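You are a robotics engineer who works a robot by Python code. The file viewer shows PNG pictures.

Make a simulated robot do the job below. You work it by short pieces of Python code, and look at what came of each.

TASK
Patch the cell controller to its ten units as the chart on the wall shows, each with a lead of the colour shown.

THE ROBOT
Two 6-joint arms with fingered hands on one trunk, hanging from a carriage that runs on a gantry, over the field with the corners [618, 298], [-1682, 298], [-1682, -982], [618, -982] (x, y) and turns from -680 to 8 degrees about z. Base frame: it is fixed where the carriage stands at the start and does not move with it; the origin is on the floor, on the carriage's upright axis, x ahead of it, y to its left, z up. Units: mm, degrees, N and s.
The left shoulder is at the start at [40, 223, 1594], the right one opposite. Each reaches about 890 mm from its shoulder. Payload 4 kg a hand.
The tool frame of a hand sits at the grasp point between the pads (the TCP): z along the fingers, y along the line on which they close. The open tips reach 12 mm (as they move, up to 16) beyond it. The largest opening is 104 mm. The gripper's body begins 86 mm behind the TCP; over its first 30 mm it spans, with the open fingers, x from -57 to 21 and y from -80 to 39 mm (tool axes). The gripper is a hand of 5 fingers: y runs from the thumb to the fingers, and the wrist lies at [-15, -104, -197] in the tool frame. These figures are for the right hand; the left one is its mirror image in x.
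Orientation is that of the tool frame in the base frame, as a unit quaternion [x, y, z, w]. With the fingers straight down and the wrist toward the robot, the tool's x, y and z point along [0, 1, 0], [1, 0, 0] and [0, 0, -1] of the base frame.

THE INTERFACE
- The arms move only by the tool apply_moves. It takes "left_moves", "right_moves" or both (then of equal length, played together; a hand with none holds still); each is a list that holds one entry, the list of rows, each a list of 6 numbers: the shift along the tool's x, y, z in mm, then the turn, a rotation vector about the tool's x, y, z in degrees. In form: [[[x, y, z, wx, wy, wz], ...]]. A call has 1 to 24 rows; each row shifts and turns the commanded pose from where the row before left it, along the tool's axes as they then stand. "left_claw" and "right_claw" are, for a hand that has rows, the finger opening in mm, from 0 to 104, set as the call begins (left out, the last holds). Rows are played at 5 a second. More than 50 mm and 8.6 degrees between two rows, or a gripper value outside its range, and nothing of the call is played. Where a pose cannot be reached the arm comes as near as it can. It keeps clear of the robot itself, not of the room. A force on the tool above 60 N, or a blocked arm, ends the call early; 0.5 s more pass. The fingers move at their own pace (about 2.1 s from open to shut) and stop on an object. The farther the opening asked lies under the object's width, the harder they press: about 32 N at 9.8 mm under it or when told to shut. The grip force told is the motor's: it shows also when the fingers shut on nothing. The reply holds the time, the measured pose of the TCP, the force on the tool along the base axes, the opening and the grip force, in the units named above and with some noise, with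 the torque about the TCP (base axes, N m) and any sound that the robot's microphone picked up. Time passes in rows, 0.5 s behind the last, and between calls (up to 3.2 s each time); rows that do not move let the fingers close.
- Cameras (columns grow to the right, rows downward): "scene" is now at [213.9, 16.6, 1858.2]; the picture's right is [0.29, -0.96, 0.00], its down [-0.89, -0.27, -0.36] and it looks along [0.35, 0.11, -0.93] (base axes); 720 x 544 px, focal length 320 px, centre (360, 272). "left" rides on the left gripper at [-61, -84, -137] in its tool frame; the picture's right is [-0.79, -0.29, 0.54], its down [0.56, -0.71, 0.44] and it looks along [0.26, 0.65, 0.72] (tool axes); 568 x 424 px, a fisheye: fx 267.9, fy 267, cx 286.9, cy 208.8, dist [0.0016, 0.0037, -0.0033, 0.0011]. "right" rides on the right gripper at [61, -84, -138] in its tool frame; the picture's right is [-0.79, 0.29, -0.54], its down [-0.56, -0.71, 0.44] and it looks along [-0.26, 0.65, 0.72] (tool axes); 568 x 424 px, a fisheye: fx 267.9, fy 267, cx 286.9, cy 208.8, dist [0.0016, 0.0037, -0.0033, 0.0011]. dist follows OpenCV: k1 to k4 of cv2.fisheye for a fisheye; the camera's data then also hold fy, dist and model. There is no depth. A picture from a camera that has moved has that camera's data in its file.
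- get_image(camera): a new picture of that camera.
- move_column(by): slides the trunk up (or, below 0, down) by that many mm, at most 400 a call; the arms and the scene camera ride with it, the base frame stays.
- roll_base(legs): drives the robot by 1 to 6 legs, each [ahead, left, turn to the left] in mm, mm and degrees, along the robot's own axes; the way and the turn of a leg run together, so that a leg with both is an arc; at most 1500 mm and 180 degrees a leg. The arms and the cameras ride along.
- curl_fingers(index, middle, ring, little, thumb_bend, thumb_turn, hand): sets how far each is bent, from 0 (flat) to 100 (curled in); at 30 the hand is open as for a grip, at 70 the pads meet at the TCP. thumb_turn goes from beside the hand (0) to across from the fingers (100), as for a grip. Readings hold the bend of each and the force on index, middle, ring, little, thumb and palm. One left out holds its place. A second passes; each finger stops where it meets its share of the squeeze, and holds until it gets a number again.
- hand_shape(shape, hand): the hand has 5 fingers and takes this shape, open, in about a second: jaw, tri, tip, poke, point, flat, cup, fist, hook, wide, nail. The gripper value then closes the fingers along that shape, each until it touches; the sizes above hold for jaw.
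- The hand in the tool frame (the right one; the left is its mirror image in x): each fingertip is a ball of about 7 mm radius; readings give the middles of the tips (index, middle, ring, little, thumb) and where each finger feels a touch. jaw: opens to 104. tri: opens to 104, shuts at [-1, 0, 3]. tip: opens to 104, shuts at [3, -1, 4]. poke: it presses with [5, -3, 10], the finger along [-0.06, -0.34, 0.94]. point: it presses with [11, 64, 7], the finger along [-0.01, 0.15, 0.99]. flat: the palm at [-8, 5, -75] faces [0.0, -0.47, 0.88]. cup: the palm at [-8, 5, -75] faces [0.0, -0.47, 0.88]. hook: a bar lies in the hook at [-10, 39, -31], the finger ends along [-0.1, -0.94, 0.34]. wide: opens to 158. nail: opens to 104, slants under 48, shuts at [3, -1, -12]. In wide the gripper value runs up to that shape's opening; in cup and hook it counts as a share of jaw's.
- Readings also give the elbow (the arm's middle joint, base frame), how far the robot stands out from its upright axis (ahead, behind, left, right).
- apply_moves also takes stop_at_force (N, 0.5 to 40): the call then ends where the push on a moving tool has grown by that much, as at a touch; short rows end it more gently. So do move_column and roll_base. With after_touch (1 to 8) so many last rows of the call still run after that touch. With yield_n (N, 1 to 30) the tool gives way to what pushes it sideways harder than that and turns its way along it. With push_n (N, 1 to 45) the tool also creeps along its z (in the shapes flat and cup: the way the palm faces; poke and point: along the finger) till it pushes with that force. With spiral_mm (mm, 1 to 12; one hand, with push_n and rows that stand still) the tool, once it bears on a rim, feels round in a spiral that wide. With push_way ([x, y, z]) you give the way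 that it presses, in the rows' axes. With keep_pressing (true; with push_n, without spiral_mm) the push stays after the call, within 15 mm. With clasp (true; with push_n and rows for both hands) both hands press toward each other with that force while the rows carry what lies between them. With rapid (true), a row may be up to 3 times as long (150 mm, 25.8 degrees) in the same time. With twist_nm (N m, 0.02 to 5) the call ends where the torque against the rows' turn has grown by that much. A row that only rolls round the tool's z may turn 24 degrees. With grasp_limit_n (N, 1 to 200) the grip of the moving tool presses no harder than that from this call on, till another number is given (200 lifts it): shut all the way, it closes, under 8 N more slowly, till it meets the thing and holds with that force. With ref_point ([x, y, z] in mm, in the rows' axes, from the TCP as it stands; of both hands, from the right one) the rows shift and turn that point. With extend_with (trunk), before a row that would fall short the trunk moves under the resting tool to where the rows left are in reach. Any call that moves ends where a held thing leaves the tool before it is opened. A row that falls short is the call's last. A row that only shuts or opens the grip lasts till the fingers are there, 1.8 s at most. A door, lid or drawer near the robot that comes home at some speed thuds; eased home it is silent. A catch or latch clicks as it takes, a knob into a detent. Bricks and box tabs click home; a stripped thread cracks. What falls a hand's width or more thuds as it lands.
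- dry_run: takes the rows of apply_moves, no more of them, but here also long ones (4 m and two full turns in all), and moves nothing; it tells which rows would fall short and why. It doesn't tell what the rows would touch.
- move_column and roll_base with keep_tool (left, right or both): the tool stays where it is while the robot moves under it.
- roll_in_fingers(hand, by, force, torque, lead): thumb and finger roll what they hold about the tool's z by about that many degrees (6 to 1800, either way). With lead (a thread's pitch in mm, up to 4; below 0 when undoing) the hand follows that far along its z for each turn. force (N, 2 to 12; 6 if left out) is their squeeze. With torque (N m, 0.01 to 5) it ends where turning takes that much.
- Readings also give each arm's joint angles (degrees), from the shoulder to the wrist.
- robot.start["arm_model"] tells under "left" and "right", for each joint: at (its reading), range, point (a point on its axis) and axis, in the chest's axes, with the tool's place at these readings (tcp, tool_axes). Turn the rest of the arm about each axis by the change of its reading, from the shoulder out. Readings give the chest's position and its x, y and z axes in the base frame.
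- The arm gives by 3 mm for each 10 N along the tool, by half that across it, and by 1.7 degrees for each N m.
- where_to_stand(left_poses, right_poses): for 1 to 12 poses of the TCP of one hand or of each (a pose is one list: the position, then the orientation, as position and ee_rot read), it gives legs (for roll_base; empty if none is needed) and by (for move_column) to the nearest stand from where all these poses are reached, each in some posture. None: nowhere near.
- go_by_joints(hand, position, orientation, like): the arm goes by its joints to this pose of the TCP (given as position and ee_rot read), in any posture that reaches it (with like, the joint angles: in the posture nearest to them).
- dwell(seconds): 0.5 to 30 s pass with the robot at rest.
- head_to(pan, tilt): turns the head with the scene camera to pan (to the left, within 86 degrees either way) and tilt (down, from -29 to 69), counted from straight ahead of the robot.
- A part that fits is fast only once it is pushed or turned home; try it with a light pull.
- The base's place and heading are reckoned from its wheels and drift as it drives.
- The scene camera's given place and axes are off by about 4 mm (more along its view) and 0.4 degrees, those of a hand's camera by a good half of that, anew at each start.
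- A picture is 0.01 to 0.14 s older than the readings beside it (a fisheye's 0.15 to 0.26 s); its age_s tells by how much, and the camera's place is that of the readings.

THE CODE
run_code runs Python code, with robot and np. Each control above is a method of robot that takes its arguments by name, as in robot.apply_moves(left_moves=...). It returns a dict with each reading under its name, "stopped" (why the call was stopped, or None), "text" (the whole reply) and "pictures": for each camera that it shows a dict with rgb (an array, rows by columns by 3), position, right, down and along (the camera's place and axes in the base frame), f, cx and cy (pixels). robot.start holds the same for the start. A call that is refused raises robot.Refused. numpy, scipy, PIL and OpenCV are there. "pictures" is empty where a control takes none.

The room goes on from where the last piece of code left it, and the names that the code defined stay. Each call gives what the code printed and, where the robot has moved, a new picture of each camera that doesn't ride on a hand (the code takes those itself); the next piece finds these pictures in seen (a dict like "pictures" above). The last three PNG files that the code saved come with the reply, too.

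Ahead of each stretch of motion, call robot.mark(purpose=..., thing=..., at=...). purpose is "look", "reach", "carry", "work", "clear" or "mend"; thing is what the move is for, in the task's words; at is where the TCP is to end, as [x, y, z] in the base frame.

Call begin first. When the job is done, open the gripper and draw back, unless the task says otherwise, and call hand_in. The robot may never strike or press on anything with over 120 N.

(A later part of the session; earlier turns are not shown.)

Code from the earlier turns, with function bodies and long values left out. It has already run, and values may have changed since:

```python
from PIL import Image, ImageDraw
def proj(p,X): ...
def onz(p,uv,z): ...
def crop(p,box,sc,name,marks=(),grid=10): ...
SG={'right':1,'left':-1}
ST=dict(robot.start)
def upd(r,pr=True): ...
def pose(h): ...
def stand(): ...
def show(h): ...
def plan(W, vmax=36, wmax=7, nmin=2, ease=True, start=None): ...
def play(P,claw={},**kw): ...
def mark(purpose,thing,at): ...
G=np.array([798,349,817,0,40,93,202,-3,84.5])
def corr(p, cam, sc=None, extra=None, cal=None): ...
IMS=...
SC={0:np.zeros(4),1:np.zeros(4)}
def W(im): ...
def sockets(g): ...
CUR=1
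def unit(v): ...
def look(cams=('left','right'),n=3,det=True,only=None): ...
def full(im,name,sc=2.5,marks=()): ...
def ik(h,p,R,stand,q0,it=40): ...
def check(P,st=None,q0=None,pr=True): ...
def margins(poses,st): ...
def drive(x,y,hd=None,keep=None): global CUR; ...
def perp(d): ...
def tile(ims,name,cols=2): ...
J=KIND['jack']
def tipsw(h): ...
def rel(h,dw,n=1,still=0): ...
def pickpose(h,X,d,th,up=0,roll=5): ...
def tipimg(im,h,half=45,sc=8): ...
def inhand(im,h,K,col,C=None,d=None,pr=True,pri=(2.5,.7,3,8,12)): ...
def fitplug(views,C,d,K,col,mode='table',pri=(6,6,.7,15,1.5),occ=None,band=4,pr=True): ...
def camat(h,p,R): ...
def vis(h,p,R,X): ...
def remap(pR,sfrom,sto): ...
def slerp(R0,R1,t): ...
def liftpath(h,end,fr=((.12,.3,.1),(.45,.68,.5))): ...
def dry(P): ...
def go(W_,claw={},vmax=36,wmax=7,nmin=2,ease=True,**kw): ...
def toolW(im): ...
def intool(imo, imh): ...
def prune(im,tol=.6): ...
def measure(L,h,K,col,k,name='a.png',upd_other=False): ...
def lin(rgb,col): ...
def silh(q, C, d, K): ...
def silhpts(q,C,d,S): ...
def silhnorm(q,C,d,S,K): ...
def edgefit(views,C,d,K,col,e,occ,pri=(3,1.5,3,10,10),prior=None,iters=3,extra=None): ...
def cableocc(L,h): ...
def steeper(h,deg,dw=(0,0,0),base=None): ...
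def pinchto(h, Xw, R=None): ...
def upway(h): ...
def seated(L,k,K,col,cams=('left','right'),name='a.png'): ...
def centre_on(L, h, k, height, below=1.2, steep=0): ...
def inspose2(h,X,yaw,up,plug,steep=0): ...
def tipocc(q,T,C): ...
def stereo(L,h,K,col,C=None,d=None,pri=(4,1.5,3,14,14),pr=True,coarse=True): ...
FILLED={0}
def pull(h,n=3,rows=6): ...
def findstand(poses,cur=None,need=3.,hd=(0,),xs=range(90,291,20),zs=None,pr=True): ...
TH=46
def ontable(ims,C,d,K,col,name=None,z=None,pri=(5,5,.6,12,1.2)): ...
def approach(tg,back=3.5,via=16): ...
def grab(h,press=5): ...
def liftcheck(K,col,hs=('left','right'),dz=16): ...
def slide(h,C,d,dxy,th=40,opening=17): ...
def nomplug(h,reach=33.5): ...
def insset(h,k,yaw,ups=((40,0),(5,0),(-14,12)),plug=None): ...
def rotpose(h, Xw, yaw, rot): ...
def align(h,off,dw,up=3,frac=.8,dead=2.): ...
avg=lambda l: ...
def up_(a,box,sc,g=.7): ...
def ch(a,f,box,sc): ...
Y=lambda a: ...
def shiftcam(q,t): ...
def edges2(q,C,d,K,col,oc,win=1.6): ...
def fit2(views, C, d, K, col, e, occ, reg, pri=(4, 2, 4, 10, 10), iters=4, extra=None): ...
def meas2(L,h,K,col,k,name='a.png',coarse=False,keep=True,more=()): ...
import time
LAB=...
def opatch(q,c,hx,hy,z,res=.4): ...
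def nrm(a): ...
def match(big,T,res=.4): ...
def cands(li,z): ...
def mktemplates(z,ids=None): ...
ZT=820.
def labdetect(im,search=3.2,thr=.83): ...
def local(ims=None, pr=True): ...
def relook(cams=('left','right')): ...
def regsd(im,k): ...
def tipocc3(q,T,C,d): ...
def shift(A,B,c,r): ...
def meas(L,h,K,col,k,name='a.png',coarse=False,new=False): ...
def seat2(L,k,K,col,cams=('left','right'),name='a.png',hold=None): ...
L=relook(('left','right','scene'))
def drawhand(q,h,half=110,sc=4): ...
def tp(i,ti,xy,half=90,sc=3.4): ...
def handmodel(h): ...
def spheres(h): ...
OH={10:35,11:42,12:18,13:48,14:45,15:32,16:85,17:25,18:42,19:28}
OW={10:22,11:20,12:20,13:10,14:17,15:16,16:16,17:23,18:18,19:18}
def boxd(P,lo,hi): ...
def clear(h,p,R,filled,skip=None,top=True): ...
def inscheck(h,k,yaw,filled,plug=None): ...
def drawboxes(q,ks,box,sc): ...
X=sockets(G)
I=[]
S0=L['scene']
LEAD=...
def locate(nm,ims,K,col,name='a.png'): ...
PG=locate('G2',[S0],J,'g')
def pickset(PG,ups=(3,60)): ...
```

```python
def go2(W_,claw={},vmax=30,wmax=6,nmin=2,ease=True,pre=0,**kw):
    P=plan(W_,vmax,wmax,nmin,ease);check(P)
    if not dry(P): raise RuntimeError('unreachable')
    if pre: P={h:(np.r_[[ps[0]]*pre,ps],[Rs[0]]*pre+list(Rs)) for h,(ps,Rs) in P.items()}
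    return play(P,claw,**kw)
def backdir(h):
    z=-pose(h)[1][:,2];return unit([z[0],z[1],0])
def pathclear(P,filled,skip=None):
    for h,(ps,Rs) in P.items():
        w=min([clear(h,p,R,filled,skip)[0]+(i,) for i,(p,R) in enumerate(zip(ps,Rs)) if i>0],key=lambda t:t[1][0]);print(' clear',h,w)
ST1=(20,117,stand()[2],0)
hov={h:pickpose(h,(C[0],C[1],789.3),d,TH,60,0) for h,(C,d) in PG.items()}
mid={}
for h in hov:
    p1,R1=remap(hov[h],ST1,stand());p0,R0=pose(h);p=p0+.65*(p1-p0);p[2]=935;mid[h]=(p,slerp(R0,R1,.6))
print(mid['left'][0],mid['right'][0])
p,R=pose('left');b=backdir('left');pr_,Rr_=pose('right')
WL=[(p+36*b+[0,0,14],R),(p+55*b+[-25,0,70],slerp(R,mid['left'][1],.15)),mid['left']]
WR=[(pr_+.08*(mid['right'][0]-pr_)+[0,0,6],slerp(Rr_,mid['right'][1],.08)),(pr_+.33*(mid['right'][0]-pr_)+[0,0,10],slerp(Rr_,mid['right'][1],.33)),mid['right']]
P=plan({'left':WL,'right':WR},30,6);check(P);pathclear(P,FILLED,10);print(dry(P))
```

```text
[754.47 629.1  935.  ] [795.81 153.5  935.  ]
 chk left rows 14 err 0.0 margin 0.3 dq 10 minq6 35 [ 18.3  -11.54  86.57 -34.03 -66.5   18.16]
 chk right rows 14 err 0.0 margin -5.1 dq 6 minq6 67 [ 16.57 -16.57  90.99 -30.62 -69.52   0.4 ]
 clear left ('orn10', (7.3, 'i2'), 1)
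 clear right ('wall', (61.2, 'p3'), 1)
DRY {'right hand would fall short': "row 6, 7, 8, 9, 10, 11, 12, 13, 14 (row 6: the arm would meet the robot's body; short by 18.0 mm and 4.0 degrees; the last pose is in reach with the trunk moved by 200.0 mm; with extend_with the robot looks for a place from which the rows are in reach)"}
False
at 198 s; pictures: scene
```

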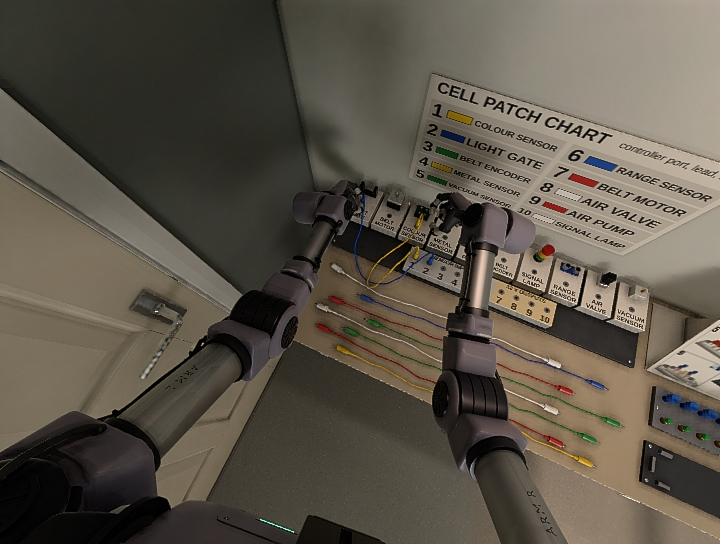

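```python
def midpose(h,end,stnew,fp=.7,fr=.45,z=935):
    p1,R1=remap(end,stnew,stand());p0,R0=pose(h);p=p0+fp*(p1-p0);p[2]=z;return p,slerp(R0,R1,fr)
mid={'left':midpose('left',hov['left'],ST1,.6,.5),'right':midpose('right',hov['right'],ST1,.78,.5,925)}
WL=[(p+36*b+[0,0,14],R),(p+55*b+[-25,0,70],slerp(R,mid['left'][1],.15)),mid['left']]
WR=[(pr_+.1*(mid['right'][0]-pr_)+[0,0,3],slerp(Rr_,mid['right'][1],.0)),(pr_+.4*(mid['right'][0]-pr_)+[0,0,6],slerp(Rr_,mid['right'][1],.15)),mid['right']]
P=plan({'left':WL,'right':WR},30,6);check(P);pathclear(P,FILLED,10)
if dry(P):
    mark('clear','blue plug in the light gate',mid['left'][0])
    r=go2({'left':WL,'right':WR},claw={'left':22},pre=2);show('left');show('right')
    L=relook(('left','right','scene'));seated(L,10,J,'b',('left','scene'),'a.png')
    mark('reach','green lead',hov['right'][0])
    drive(ST1[0],ST1[1],ST1[3])
    L=relook(('scene',));full(L['scene'],'b.png',2)
```

```text
chk left rows 13 err 0.0 margin 2.7 dq 9 minq6 35 [ 19.51  -9.51  87.35 -25.54 -68.4   21.91]
 chk right rows 13 err 0.0 margin 3.6 dq 6 minq6 67 [ 14.34  -6.81  97.22 -12.84 -74.75   0.58]
 clear left ('orn10', (7.1, 'i2'), 1)
 clear right ('wall', (61.5, 'p3'), 1)
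 chk left rows 13 err 0.0 margin 2.7 dq 9 minq6 35 [ 19.51  -9.51  87.35 -25.54 -68.4   21.91]
 chk right rows 13 err 0.0 margin 3.6 dq 6 minq6 67 [ 14.34  -6.81  97.22 -12.84 -74.75   0.58]
t 202.6 stopped None left joints allow a turn about the tool's z of: [150.0, -10.0] | right joints allow a turn about the tool's z of: [10.0, -110.0]
left p [765.0, 621.6, 934.4] F [-0.2, -0.7, 0.4] w 22.5 gf 0.1 ff [0.0, 0.0, 0.0, 0.0, 0.0, 0.0] q [ 19.2  -9.6  87.6 -25.9 -67.9  22.5]
right p [784.8, 115.2, 925.9] F [0.9, 0.8, 0.7] w 22.0 gf 0.0 ff [0.1, 0.1, 0.0, 0.0, 0.0, 0.1] q [ 14.5  -6.9  97.4 -13.  -75.    0.4]
[(1, 4, 0.33, [0.05, -0.35, -0.22]), (10, 17, 2.74, [-0.79, 1.9, 0.71]), (10, 0, 0.23, [0.05, 0.08, -0.07])]
front face - socket [ 1.51 -0.3  -1.88] lean [3.29 1.71] rms 0.78 [38, 36]
t 204.8 stopped None 
stand [  21.1   117.5  1354.3     0.11]
[(16, 0, 0.21, [0.0, 0.02, 0.06])]
at 205 s; pictures: scene, a.png, b.png
```

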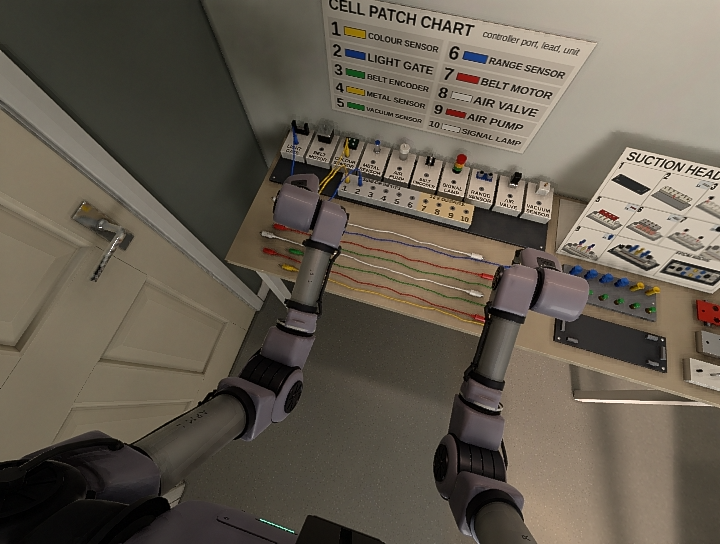

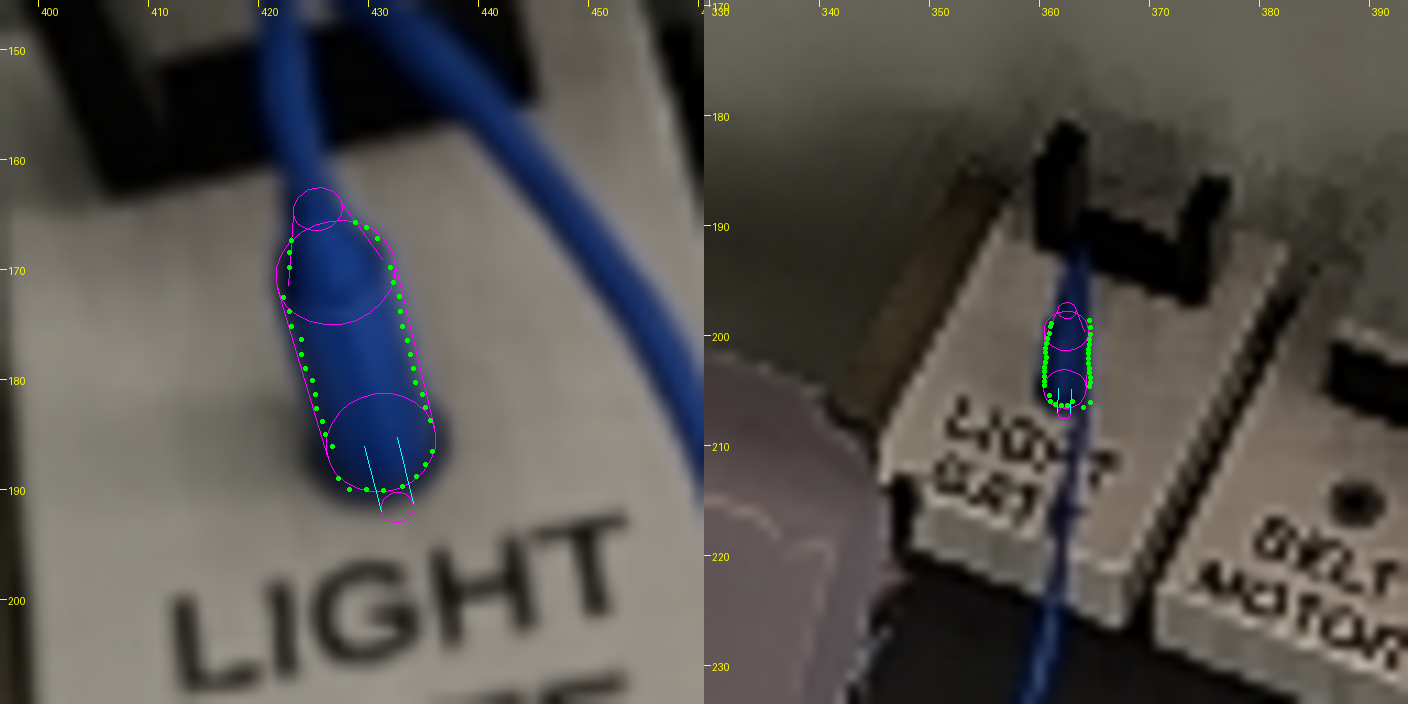

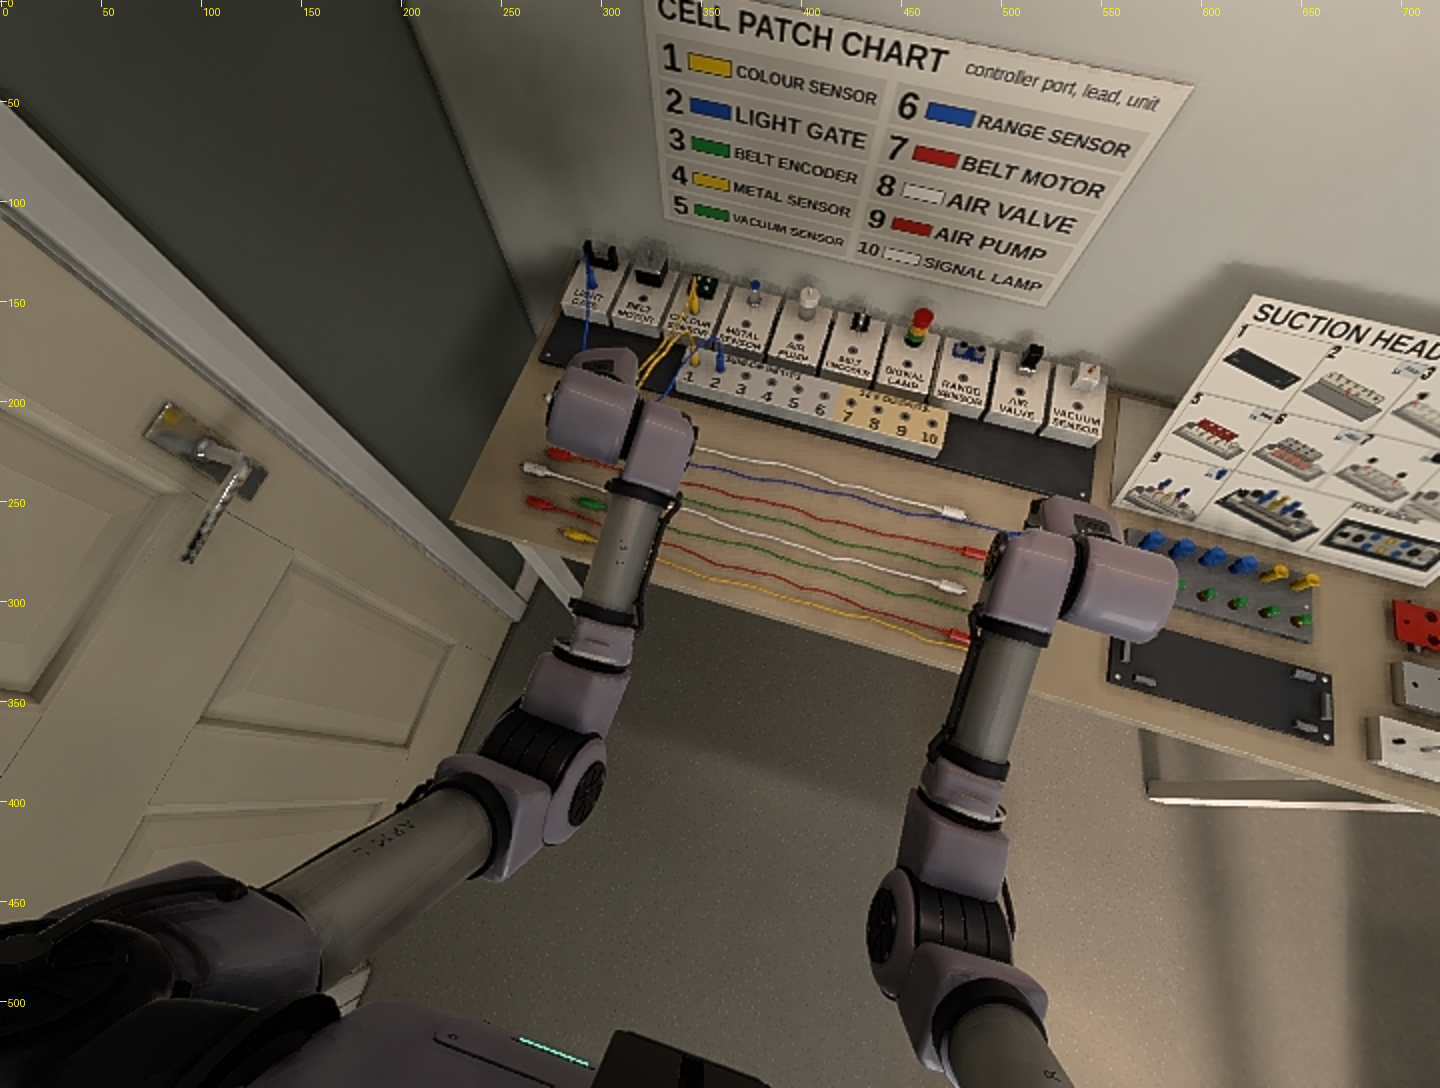

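```python
im=[i for i in IMS if i['cam']=='right'][-1];q=W(im);X=sockets(G);print(q['position'],im['e'])
for k,uv in im['obs'].items(): print('s',k,uv,uv-proj(q,X[k]),(onz(q,uv,X[k][2])-X[k])[:2])
for l,uv in im['lab'].items(): print('l',l,uv,uv-proj(q,np.r_[LAB[l],ZT]),onz(q,uv,ZT)[:2]-LAB[l])
crop(q,(0,0,568,424),2.6,'a.png',marks=list(proj(q,X)),grid=50);
```

```text
[ 696.92  181.52 1056.54] [-0.79  1.9   0.71 -0.35 -0.18  0.01]
s 2 [104.62 182.49] [0.24 5.09] [-3.57 -3.94]
s 3 [134.42 209.72] [0.29 4.82] [-3.44 -3.31]
s 4 [166.58 237.27] [0.26 4.76] [-3.56 -2.92]
s 5 [199.85 263.67] [0.37 4.74] [-3.68 -2.78]
s 6 [232.41 287.63] [0.39 4.6 ] [-3.8  -2.63]
s 11 [69.09 45.26] [0.   4.58] [-5.31 -9.17]
s 13 [147.32 118.36] [-0.24  4.83] [-5.32 -4.96]
s 14 [200.39 165.23] [0.06 4.62] [-4.84 -3.7 ]
s 15 [255.93 213.39] [0.05 4.61] [-5.09 -2.92]
s 16 [307.02 255.93] [0.42 4.33] [-4.86 -2.87]
l 6 [119.49 121.61] [-0.13  4.8 ] [-4.6  -4.93]
l 7 [140.03 140.8 ] [-0.13  4.83] [-4.6  -4.36]
l 8 [173.24 170.6 ] [-0.13  4.77] [-4.59 -3.59]
l 9 [197.05 191.52] [-0.17  4.79] [-4.7  -3.18]
l 10 [232.74 221.51] [-0.11  4.65] [-4.71 -2.71]
l 11 [256.35 240.87] [-0.05  4.56] [-4.75 -2.51]
l 21 [ 60.16 171.66] [0.15 5.08] [-3.28 -4.24]
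l 22 [ 87.12 199.45] [0.22 5.16] [-3.38 -3.72]
l 23 [117.9  228.29] [0.2  5.12] [-3.49 -3.21]
l 24 [151.63 256.96] [0.21 5.08] [-3.63 -2.87]
l 25 [186.68 283.89] [0.26 4.91] [-3.71 -2.63]
l 26 [221.3  307.96] [0.44 4.72] [-3.73 -2.61]
l 27 [253.52 328.61] [0.35 4.54] [-3.95 -2.48]
l 31 [103.67 157.1 ] [0.02 4.99] [-3.88 -4.27]
l 32 [128.12 180.41] [0.03 5.06] [-3.98 -3.78]
l 33 [154.73 204.29] [-0.    4.94] [-3.99 -3.25]
l 36 [239.42 272.64] [0.23 4.79] [-4.22 -2.68]
at 205 s; pictures: a.png
```

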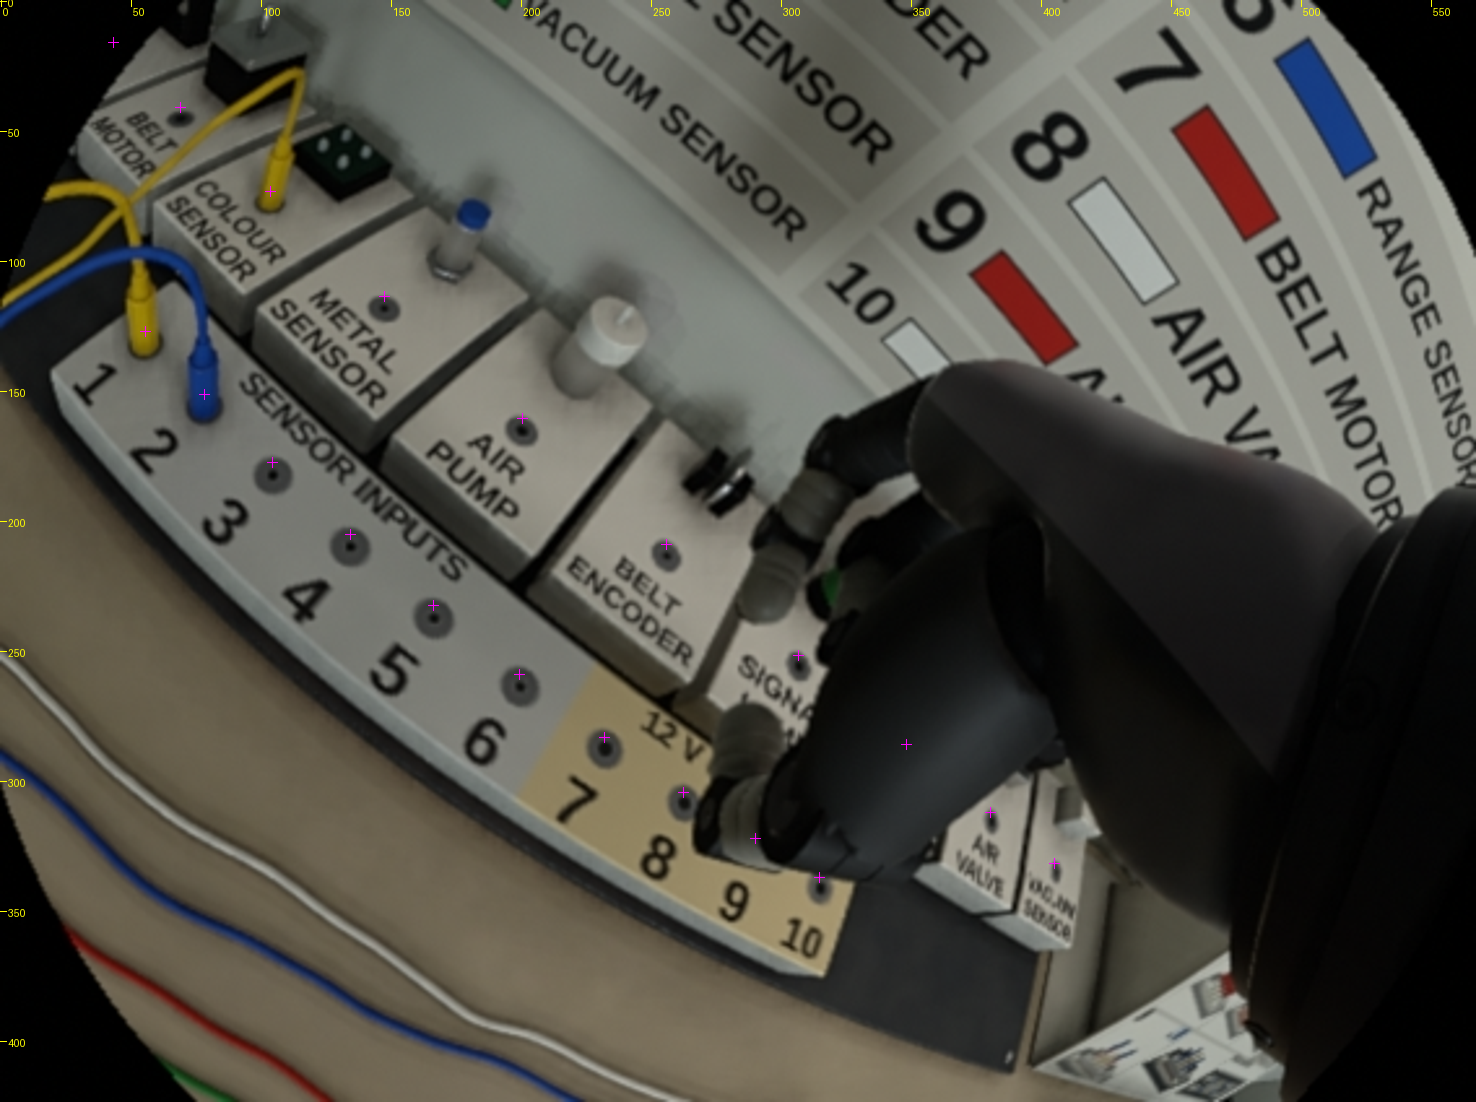

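```python
def local(ims=None,st=None):
    st=CUR if st is None else st
    ims=ims or [im for im in IMS if im['st']==st and (im['obs'] or im.get('lab'))][-24:];X=sockets(G);D=[]
    for im in ims:
        ks=list(im['obs']);ls=list(im.get('lab',{}))
        P=np.array([X[k] for k in ks]+[np.r_[LAB[l],ZT] for l in ls]).reshape(-1,3);U=np.array([im['obs'][k] for k in ks]+[im['lab'][l] for l in ls]).reshape(-1,2)
        dist=np.linalg.norm(P-im['p']['position'],axis=1);s=np.r_[[.2]*len(ks),np.hypot(.2,.3*im['p']['f']/dist[len(ks):])]
        D.append((im,P,U,s[:,None]))
    se=np.array([.5,.5,.5,.1,.1,.1]);ss=np.array([8,8,.1,.5])
    res=lambda D_,x:((proj(corr(D_[0]['p'],D_[0]['cam'],x[:4],x[4:]),D_[1])-D_[2])/D_[3]).ravel()
    sc=SC[st].copy();E=[im.get('e',np.zeros(6)).copy() for im in ims];n=len(ims)
    for it in range(15):
        H=np.zeros((4+6*n,)*2);b=np.zeros(4+6*n);H[:4,:4]+=np.diag(1/ss**2);b[:4]+=sc/ss**2
        for i,D_ in enumerate(D):
            x=np.r_[sc,E[i]];r=res(D_,x);Jm=np.stack([(res(D_,x+1e-3*v)-r)/1e-3 for v in np.eye(10)],1)
            a=np.repeat(np.hypot(r[::2],r[1::2]),2);c=max(2.,1.5*np.median(a));w=1/(1+(a/c)**2)
            ix=np.r_[0:4,4+6*i:10+6*i];H[np.ix_(ix,ix)]+=Jm.T@(w[:,None]*Jm);b[ix]+=Jm.T@(w*r)
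            H[np.ix_(ix[4:],ix[4:])]+=np.diag(1/se**2);b[ix[4:]]+=E[i]/se**2
        dx=-np.linalg.solve(H,b);sc+=dx[:4]
        for i in range(n):E[i]+=dx[4+6*i:10+6*i]
        if np.abs(dx).max()<.01:break
    SC[st]=sc
    for D_,e in zip(D,E): D_[0]['e']=e;D_[0]['rms']=np.sqrt(np.mean(res(D_,np.r_[sc,e])**2))
local(st=im['st']);print(im['e'],im['rms'],SC[im['st']]);local();print(SC[CUR])
hov={h:pickpose(h,(C[0],C[1],789.3),d,TH,55,0) for h,(C,d) in PG.items()}
Wp={}
for h in hov:
    p0,R0=pose(h);p1,R1=hov[h];Wp[h]=[(p0+(p1-p0)*[.65,.7,.4],slerp(R0,R1,.55)),hov[h]]
r=go2(Wp,claw={'left':18,'right':18},vmax=26,wmax=6)
L=relook(('left','right','scene'))
I=[]
for h in('left','right'):
    C,d,im_=ontable([L[h]],*PG[h],J,'g');PG[h]=(C,d);I+=im_
tile(I,'a.png');tile([crop(L[c]['p'],(0,0,568,424),1.7,None,grid=50) for c in('left','right')],'b.png')
```

```text
[-0.52 -0.22  0.15  0.17 -0.22  0.17] 0.5945974033062569 [ 1.36  0.95 -0.05  0.11]
[ 1.23 -0.18 -0.    0.07]
 chk left rows 10 err 0.0 margin 0.3 dq 8 minq6 47 [  6.03  -8.84  69.38 -74.87 -47.14  32.01]
 chk right rows 10 err 0.0 margin 0.6 dq 10 minq6 47 [  6.16  -8.77  69.2  -74.87 -47.49  32.29]
t 207.3 stopped None left joints allow a turn about the tool's z of: [140.0, -70.0] | right joints allow a turn about the tool's z of: [70.0, -140.0]
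[(0, 0, 0.0, [0.0, 0.0, 0.0]), (0, 0, 0.0, [0.0, 0.0, 0.0]), (16, 0, 0.24, [-0.0, 0.03, 0.02])]
plug [545.6  424.01 785.44] [ 0.02  1.   -0.03] rms 0.51 [42]
plug [ 546.89 -188.99  785.39] [ 0.02 -1.   -0.03] rms 0.65 [42]
at 207 s; pictures: scene, a.png, b.png
```

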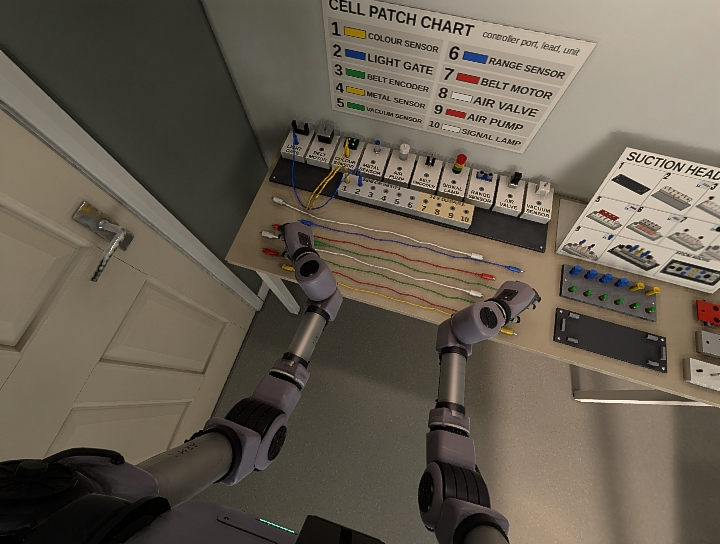

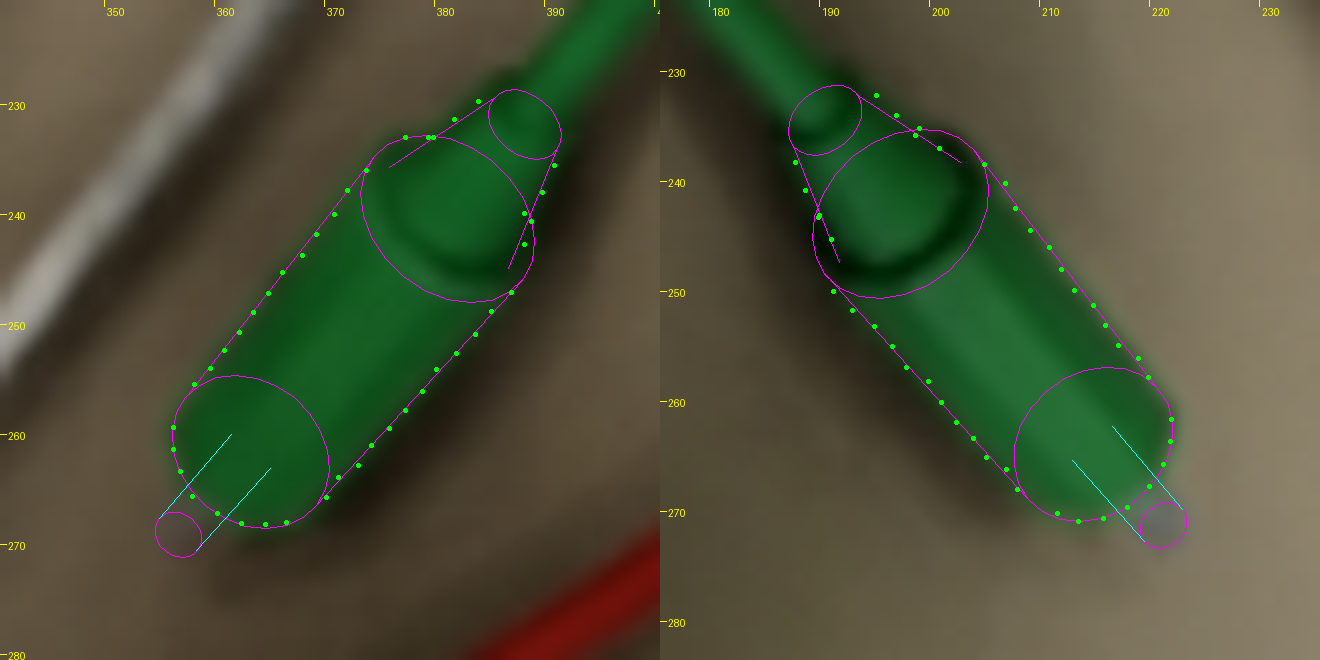

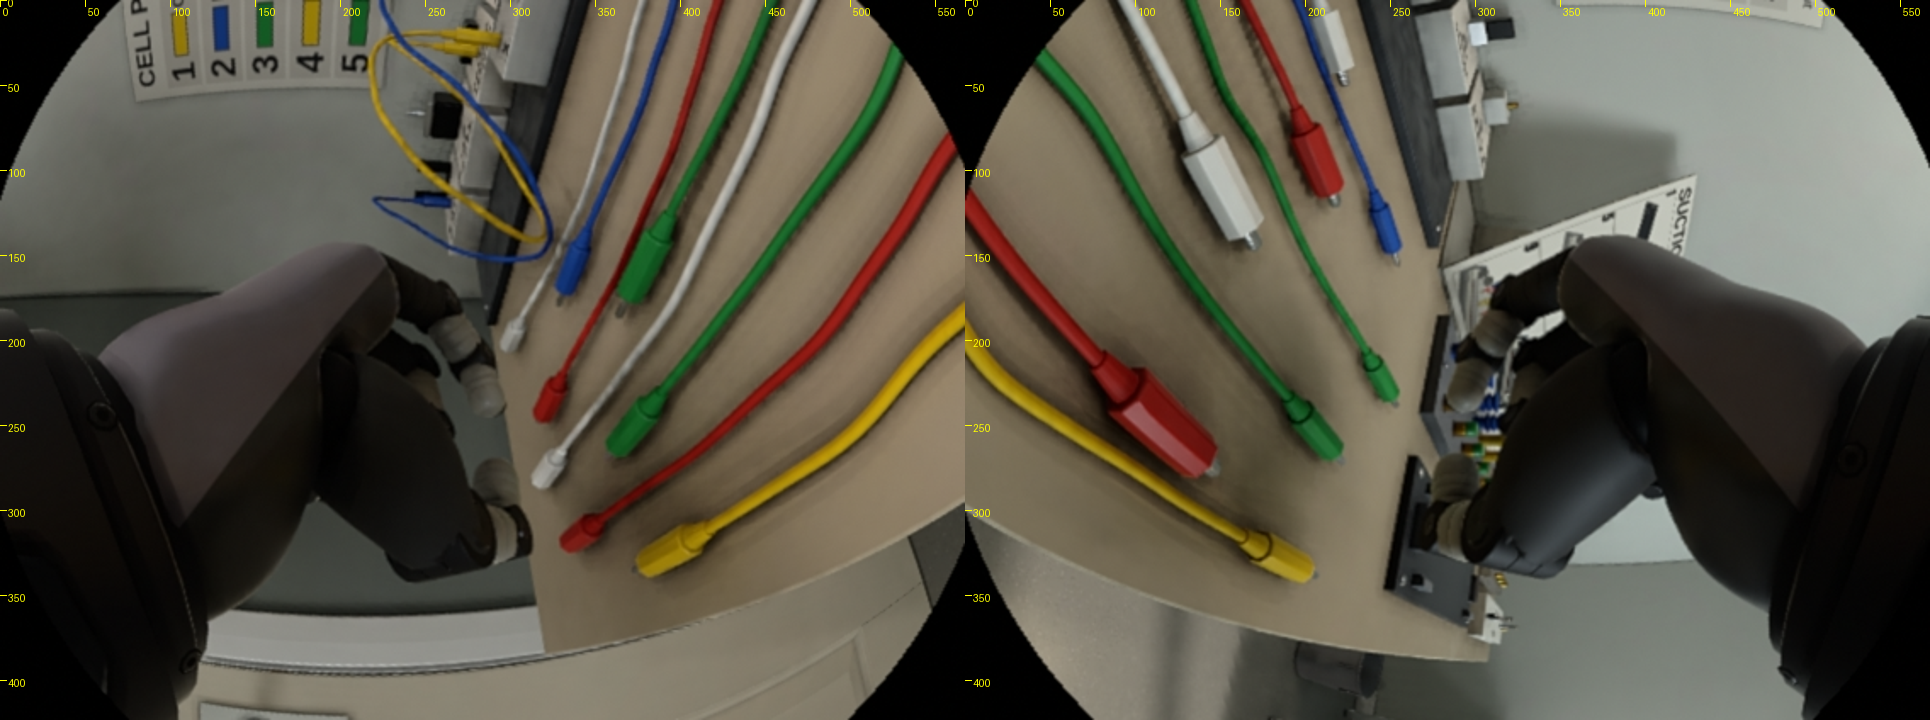

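```python
PG={'left':(np.array([545.6,423.3,785.6]),unit([.015,1,0])),'right':(np.array([547,-188.3,785.6]),unit([.015,-1,0]))}
mark('reach','green lead',pickpose('right',(*PG['right'][0][:2],789.3),PG['right'][1],TH,0,0)[0])
r=go(approach({h:(C,d,0) for h,(C,d) in PG.items()},back=3),stop_at_force=4,vmax=20)
for h in PG: show(h);print(tipsw(h))
L=look(det=False);tile([tipimg(L[h],h,50,7) for h in PG],'a.png')
```

```text
chk left rows 5 err 0.0 margin 2.5 dq 4 minq6 44 [  8.33  -6.75  56.29 -83.17 -44.13  46.57]
 chk right rows 5 err 0.0 margin 2.4 dq 4 minq6 44 [  8.39  -6.74  56.19 -83.11 -44.43  46.73]
t 209.9 stopped None left joints allow a turn about the tool's z of: [130.0, -50.0] | right joints allow a turn about the tool's z of: [50.0, -130.0]
left p [547.2, 432.0, 784.3] F [0.0, -0.8, 0.2] w 17.5 gf 0.1 ff [0.0, 0.1, 0.0, 0.0, 0.1, 0.1] q [  8.5  -6.8  55.7 -83.8 -44.3  47.5]
[[563.85 419.56 789.82]
 [531.45 420.46 790.59]]
right p [547.8, -197.4, 786.9] F [0.4, 0.7, -0.6] w 17.7 gf 0.1 ff [0.0, 0.0, 0.0, 0.0, 0.0, 0.0] q [  8.4  -6.7  56.4 -82.9 -44.5  47. ]
[[ 564.91 -186.07  793.34]
 [ 532.09 -186.73  792.99]]
at 210 s; pictures: scene, a.png
```

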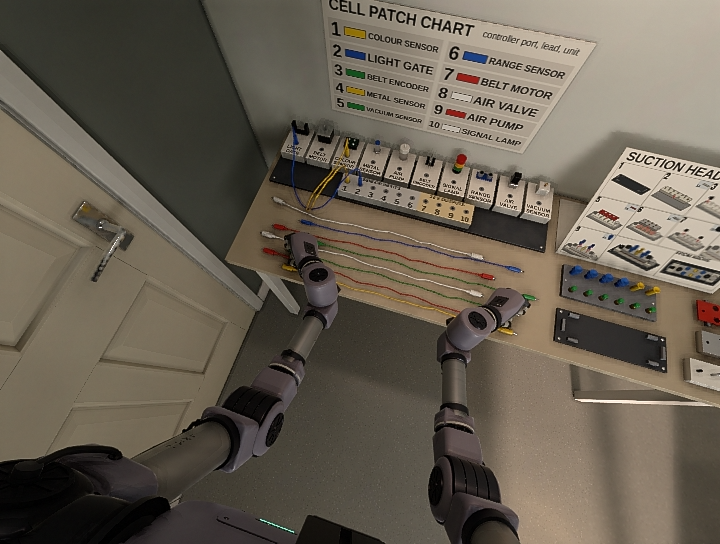

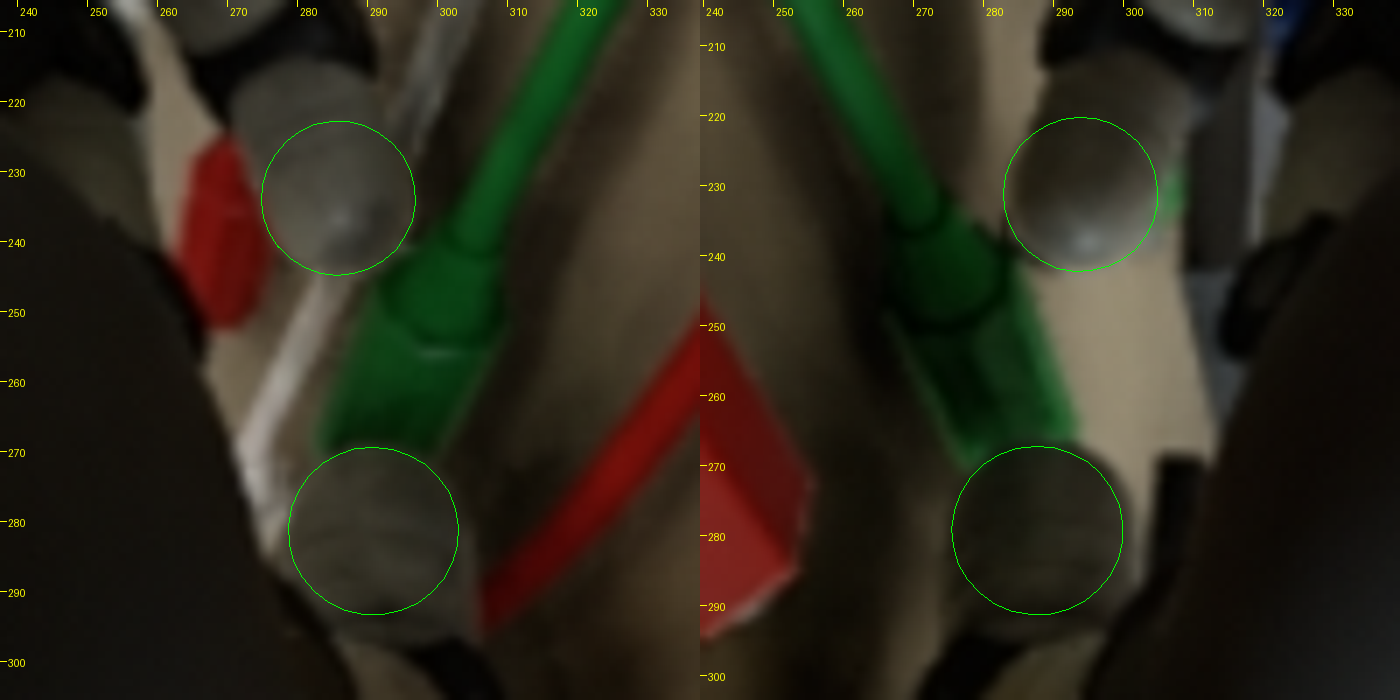

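```python
def liftcheck(K,col,hs=('left','right'),dz=16):
    r=upd(robot.apply_moves(**{h+'_moves':[rel(h,(0,3*SG[h],dz),4,0)] for h in hs},**{h+'_claw':0 for h in hs},grasp_limit_n=12))
    L=look(det=False);I=[]
    for h in hs:
        show(h)
        if col!='w': inhand(L[h],h,K,col)
        I.append(tipimg(L[h],h,45,7))
    tile(I,'a.png');return L
ok=[grab(h) for h in('right','left')]
if all(ok): L=liftcheck(J,'g')
```

```text
right pressed tips z [788.28 787.67] F [-0.5, -0.5, 4.2] ff [3.0, 0.0, 0.0, 0.0, 1.7, 0.0] contact at [ 543.44 -184.01] None
right shut tips z [787.25 789.05] w 9.2 ff [8.8, 0.0, 0.0, 0.0, 3.6, 0.0] None
left pressed tips z [788.05 789.  ] F [-0.8, 0.2, 4.5] ff [1.0, 0.0, 0.0, 0.0, 0.1, 0.1] contact at [524.48 413.82] None
left shut tips z [787.57 789.24] w 7.8 ff [6.3, 0.0, 0.0, 0.0, 3.7, 0.0] None
t 219.2 stopped None left joints allow a turn about the tool's z of: [130.0, -50.0] | right joints allow a turn about the tool's z of: [50.0, -130.0]
left p [544.8, 428.5, 797.0] F [-0.8, -0.6, -0.5] w 6.8 gf 5.1 ff [4.6, 0.0, 0.1, 0.0, 4.7, 0.0] q [  7.8  -7.7  59.  -81.4 -45.   43.3]
 inhand C [-2.73 -1.57 -8.04] d [0.69 0.16 0.71] along 3.5 below tips 3.0 e off -0.5 tilt n -1.0 e 2.7
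right p [545.1, -196.6, 796.3] F [-0.1, -0.4, -0.6] w 6.5 gf 5.4 ff [4.7, 0.0, 0.1, 0.0, 4.7, 0.0] q [  7.7  -7.2  58.7 -81.7 -45.   44.5]
 inhand C [ 2.86 -1.48 -9.4 ] d [-0.72  0.1   0.68] along 2.7 below tips 2.3 e off 0.3 tilt n -2.9 e -1.3
at 219 s; pictures: scene, a.png
```

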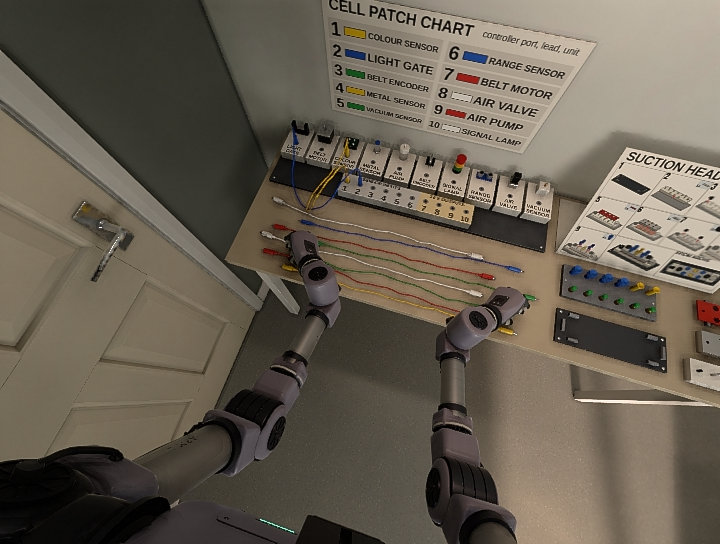

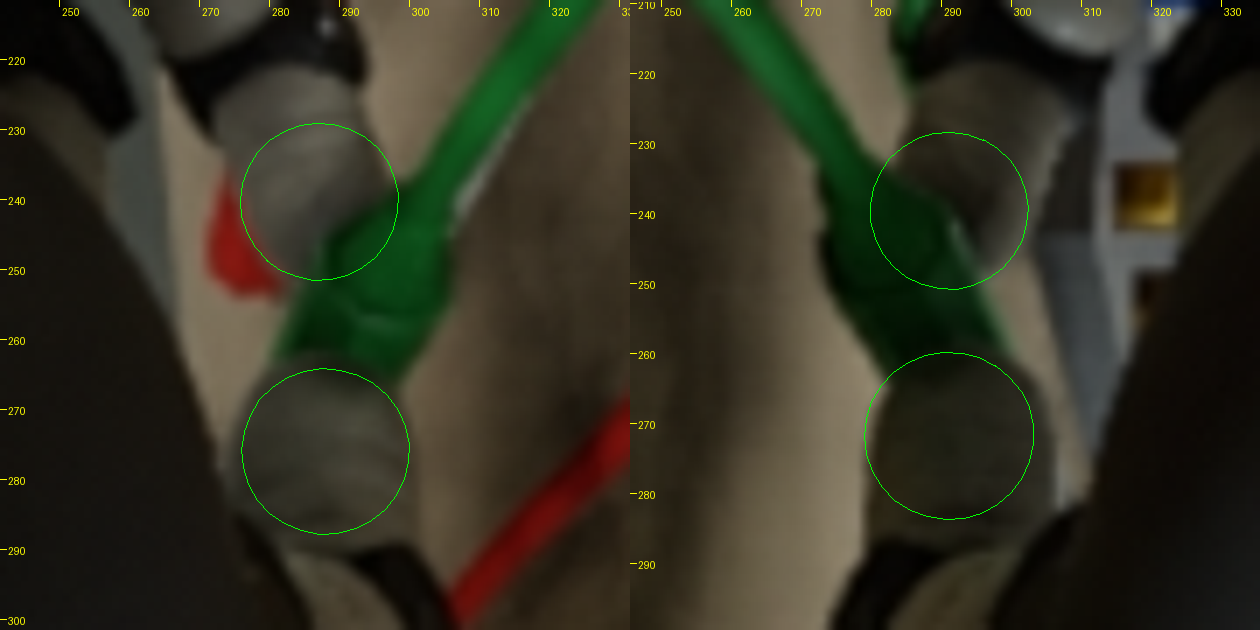

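```python
PLUG={'left':(np.array([-2.73,-1.57,-8.04])+29*unit([.72,.16,.68]),unit([.72,.16,.68])),'right':(np.array([2.86,-1.48,-9.4])+29*unit([-.74,.12,.66]),unit([-.74,.12,.66]))}
def portplan(i,yaws=(8,15,22),dys=(150,170,190),lyaws=(-15,-5,5),dxs=(0,),zl=932,n=8):
    X=sockets(G)[i];out=[];z=stand()[2]
    sts=[(x,min(294,y),z,hd) for x in(120,160,200) for hd in(0,7.3) for y in X[1]+np.array([20,50,80,110])-(hd*11)];sts=sorted(set(sts))
    MR={(st,yr):margins(insset('right',i,yr,((80,0),(5,0),(-14,12))),st).min() for st in sts for yr in yaws}
    for dx in dxs:
      for dy in dys:
        for yl in lyaws:
            p,R=rotpose('left',(X[0]+dx,X[1]+dy,zl),yl,0);v=vis('left',p,R,X+[0,0,20])
            for st in sts:
                yr=max(yaws,key=lambda y:min(MR[st,y],4)-.02*y)
                if MR[st,yr]<1.5: continue
                m=margins([('left',p,R)],st)[0]
                if m>1.5 and v[0]>15: out.append((round(v[2]),np.round(st,1).tolist(),yr,round(MR[st,yr],1),dx,dy,yl,round(m,1),np.round(v[1]).tolist()))
    for o in sorted(out,key=lambda o:(o[0],-min(o[3],o[7])))[:n]: print(o)
t0=time.time();portplan(2,n=24);print(time.time()-t0)
```

```text
(300, [120.0, 262.7, 1354.4, 7.3], 8, np.float64(7.9), 0, 150, 5, np.float64(8.3), [409.0, 300.0])
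(300, [160.0, 232.7, 1354.4, 7.3], 22, np.float64(6.3), 0, 150, 5, np.float64(8.8), [409.0, 300.0])
(300, [120.0, 232.7, 1354.4, 7.3], 8, np.float64(6.0), 0, 150, 5, np.float64(11.8), [409.0, 300.0])
(300, [120.0, 292.7, 1354.4, 7.3], 8, np.float64(9.0), 0, 150, 5, np.float64(4.9), [409.0, 300.0])
(300, [160.0, 262.7, 1354.4, 7.3], 15, np.float64(6.1), 0, 150, 5, np.float64(4.9), [409.0, 300.0])
(300, [160.0, 294.0, 1354.4, 0.0], 15, np.float64(4.9), 0, 150, 5, np.float64(7.0), [409.0, 300.0])
(300, [160.0, 202.7, 1354.4, 7.3], 22, np.float64(4.2), 0, 150, 5, np.float64(12.7), [409.0, 300.0])
(300, [160.0, 283.0, 1354.4, 0.0], 15, np.float64(3.9), 0, 150, 5, np.float64(8.5), [409.0, 300.0])
(300, [120.0, 202.7, 1354.4, 7.3], 8, np.float64(3.5), 0, 150, 5, np.float64(11.5), [409.0, 300.0])
(300, [200.0, 294.0, 1354.4, 0.0], 22, np.float64(3.1), 0, 150, 5, np.float64(4.3), [409.0, 300.0])
(300, [120.0, 294.0, 1354.4, 0.0], 8, np.float64(2.6), 0, 150, 5, np.float64(9.8), [409.0, 300.0])
(300, [200.0, 262.7, 1354.4, 7.3], 22, np.float64(4.8), 0, 150, 5, np.float64(2.3), [409.0, 300.0])
(300, [200.0, 283.0, 1354.4, 0.0], 22, np.float64(2.0), 0, 150, 5, np.float64(5.9), [409.0, 300.0])
(300, [120.0, 283.0, 1354.4, 0.0], 8, np.float64(1.9), 0, 150, 5, np.float64(11.1), [409.0, 300.0])
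(300, [200.0, 232.7, 1354.4, 7.3], 22, np.float64(1.8), 0, 150, 5, np.float64(6.6), [409.0, 300.0])
(306, [120.0, 292.7, 1354.4, 7.3], 8, np.float64(9.0), 0, 150, -5, np.float64(9.2), [402.0, 279.0])
(306, [120.0, 262.7, 1354.4, 7.3], 8, np.float64(7.9), 0, 150, -5, np.float64(9.1), [402.0, 279.0])
(306, [160.0, 232.7, 1354.4, 7.3], 22, np.float64(6.3), 0, 150, -5, np.float64(13.0), [402.0, 279.0])
(306, [160.0, 262.7, 1354.4, 7.3], 15, np.float64(6.1), 0, 150, -5, np.float64(9.2), [402.0, 279.0])
(306, [120.0, 232.7, 1354.4, 7.3], 8, np.float64(6.0), 0, 150, -5, np.float64(8.6), [402.0, 279.0])
(306, [160.0, 292.7, 1354.4, 7.3], 8, np.float64(6.3), 0, 150, -5, np.float64(5.5), [402.0, 279.0])
(306, [160.0, 294.0, 1354.4, 0.0], 15, np.float64(4.9), 0, 150, -5, np.float64(11.3), [402.0, 279.0])
(306, [200.0, 262.7, 1354.4, 7.3], 22, np.float64(4.8), 0, 150, -5, np.float64(6.6), [402.0, 279.0])
(306, [160.0, 202.7, 1354.4, 7.3], 22, np.float64(4.2), 0, 150, -5, np.float64(14.0), [402.0, 279.0])
1.0422239303588867
at 219 s; pictures: none, as the robot has not moved
```

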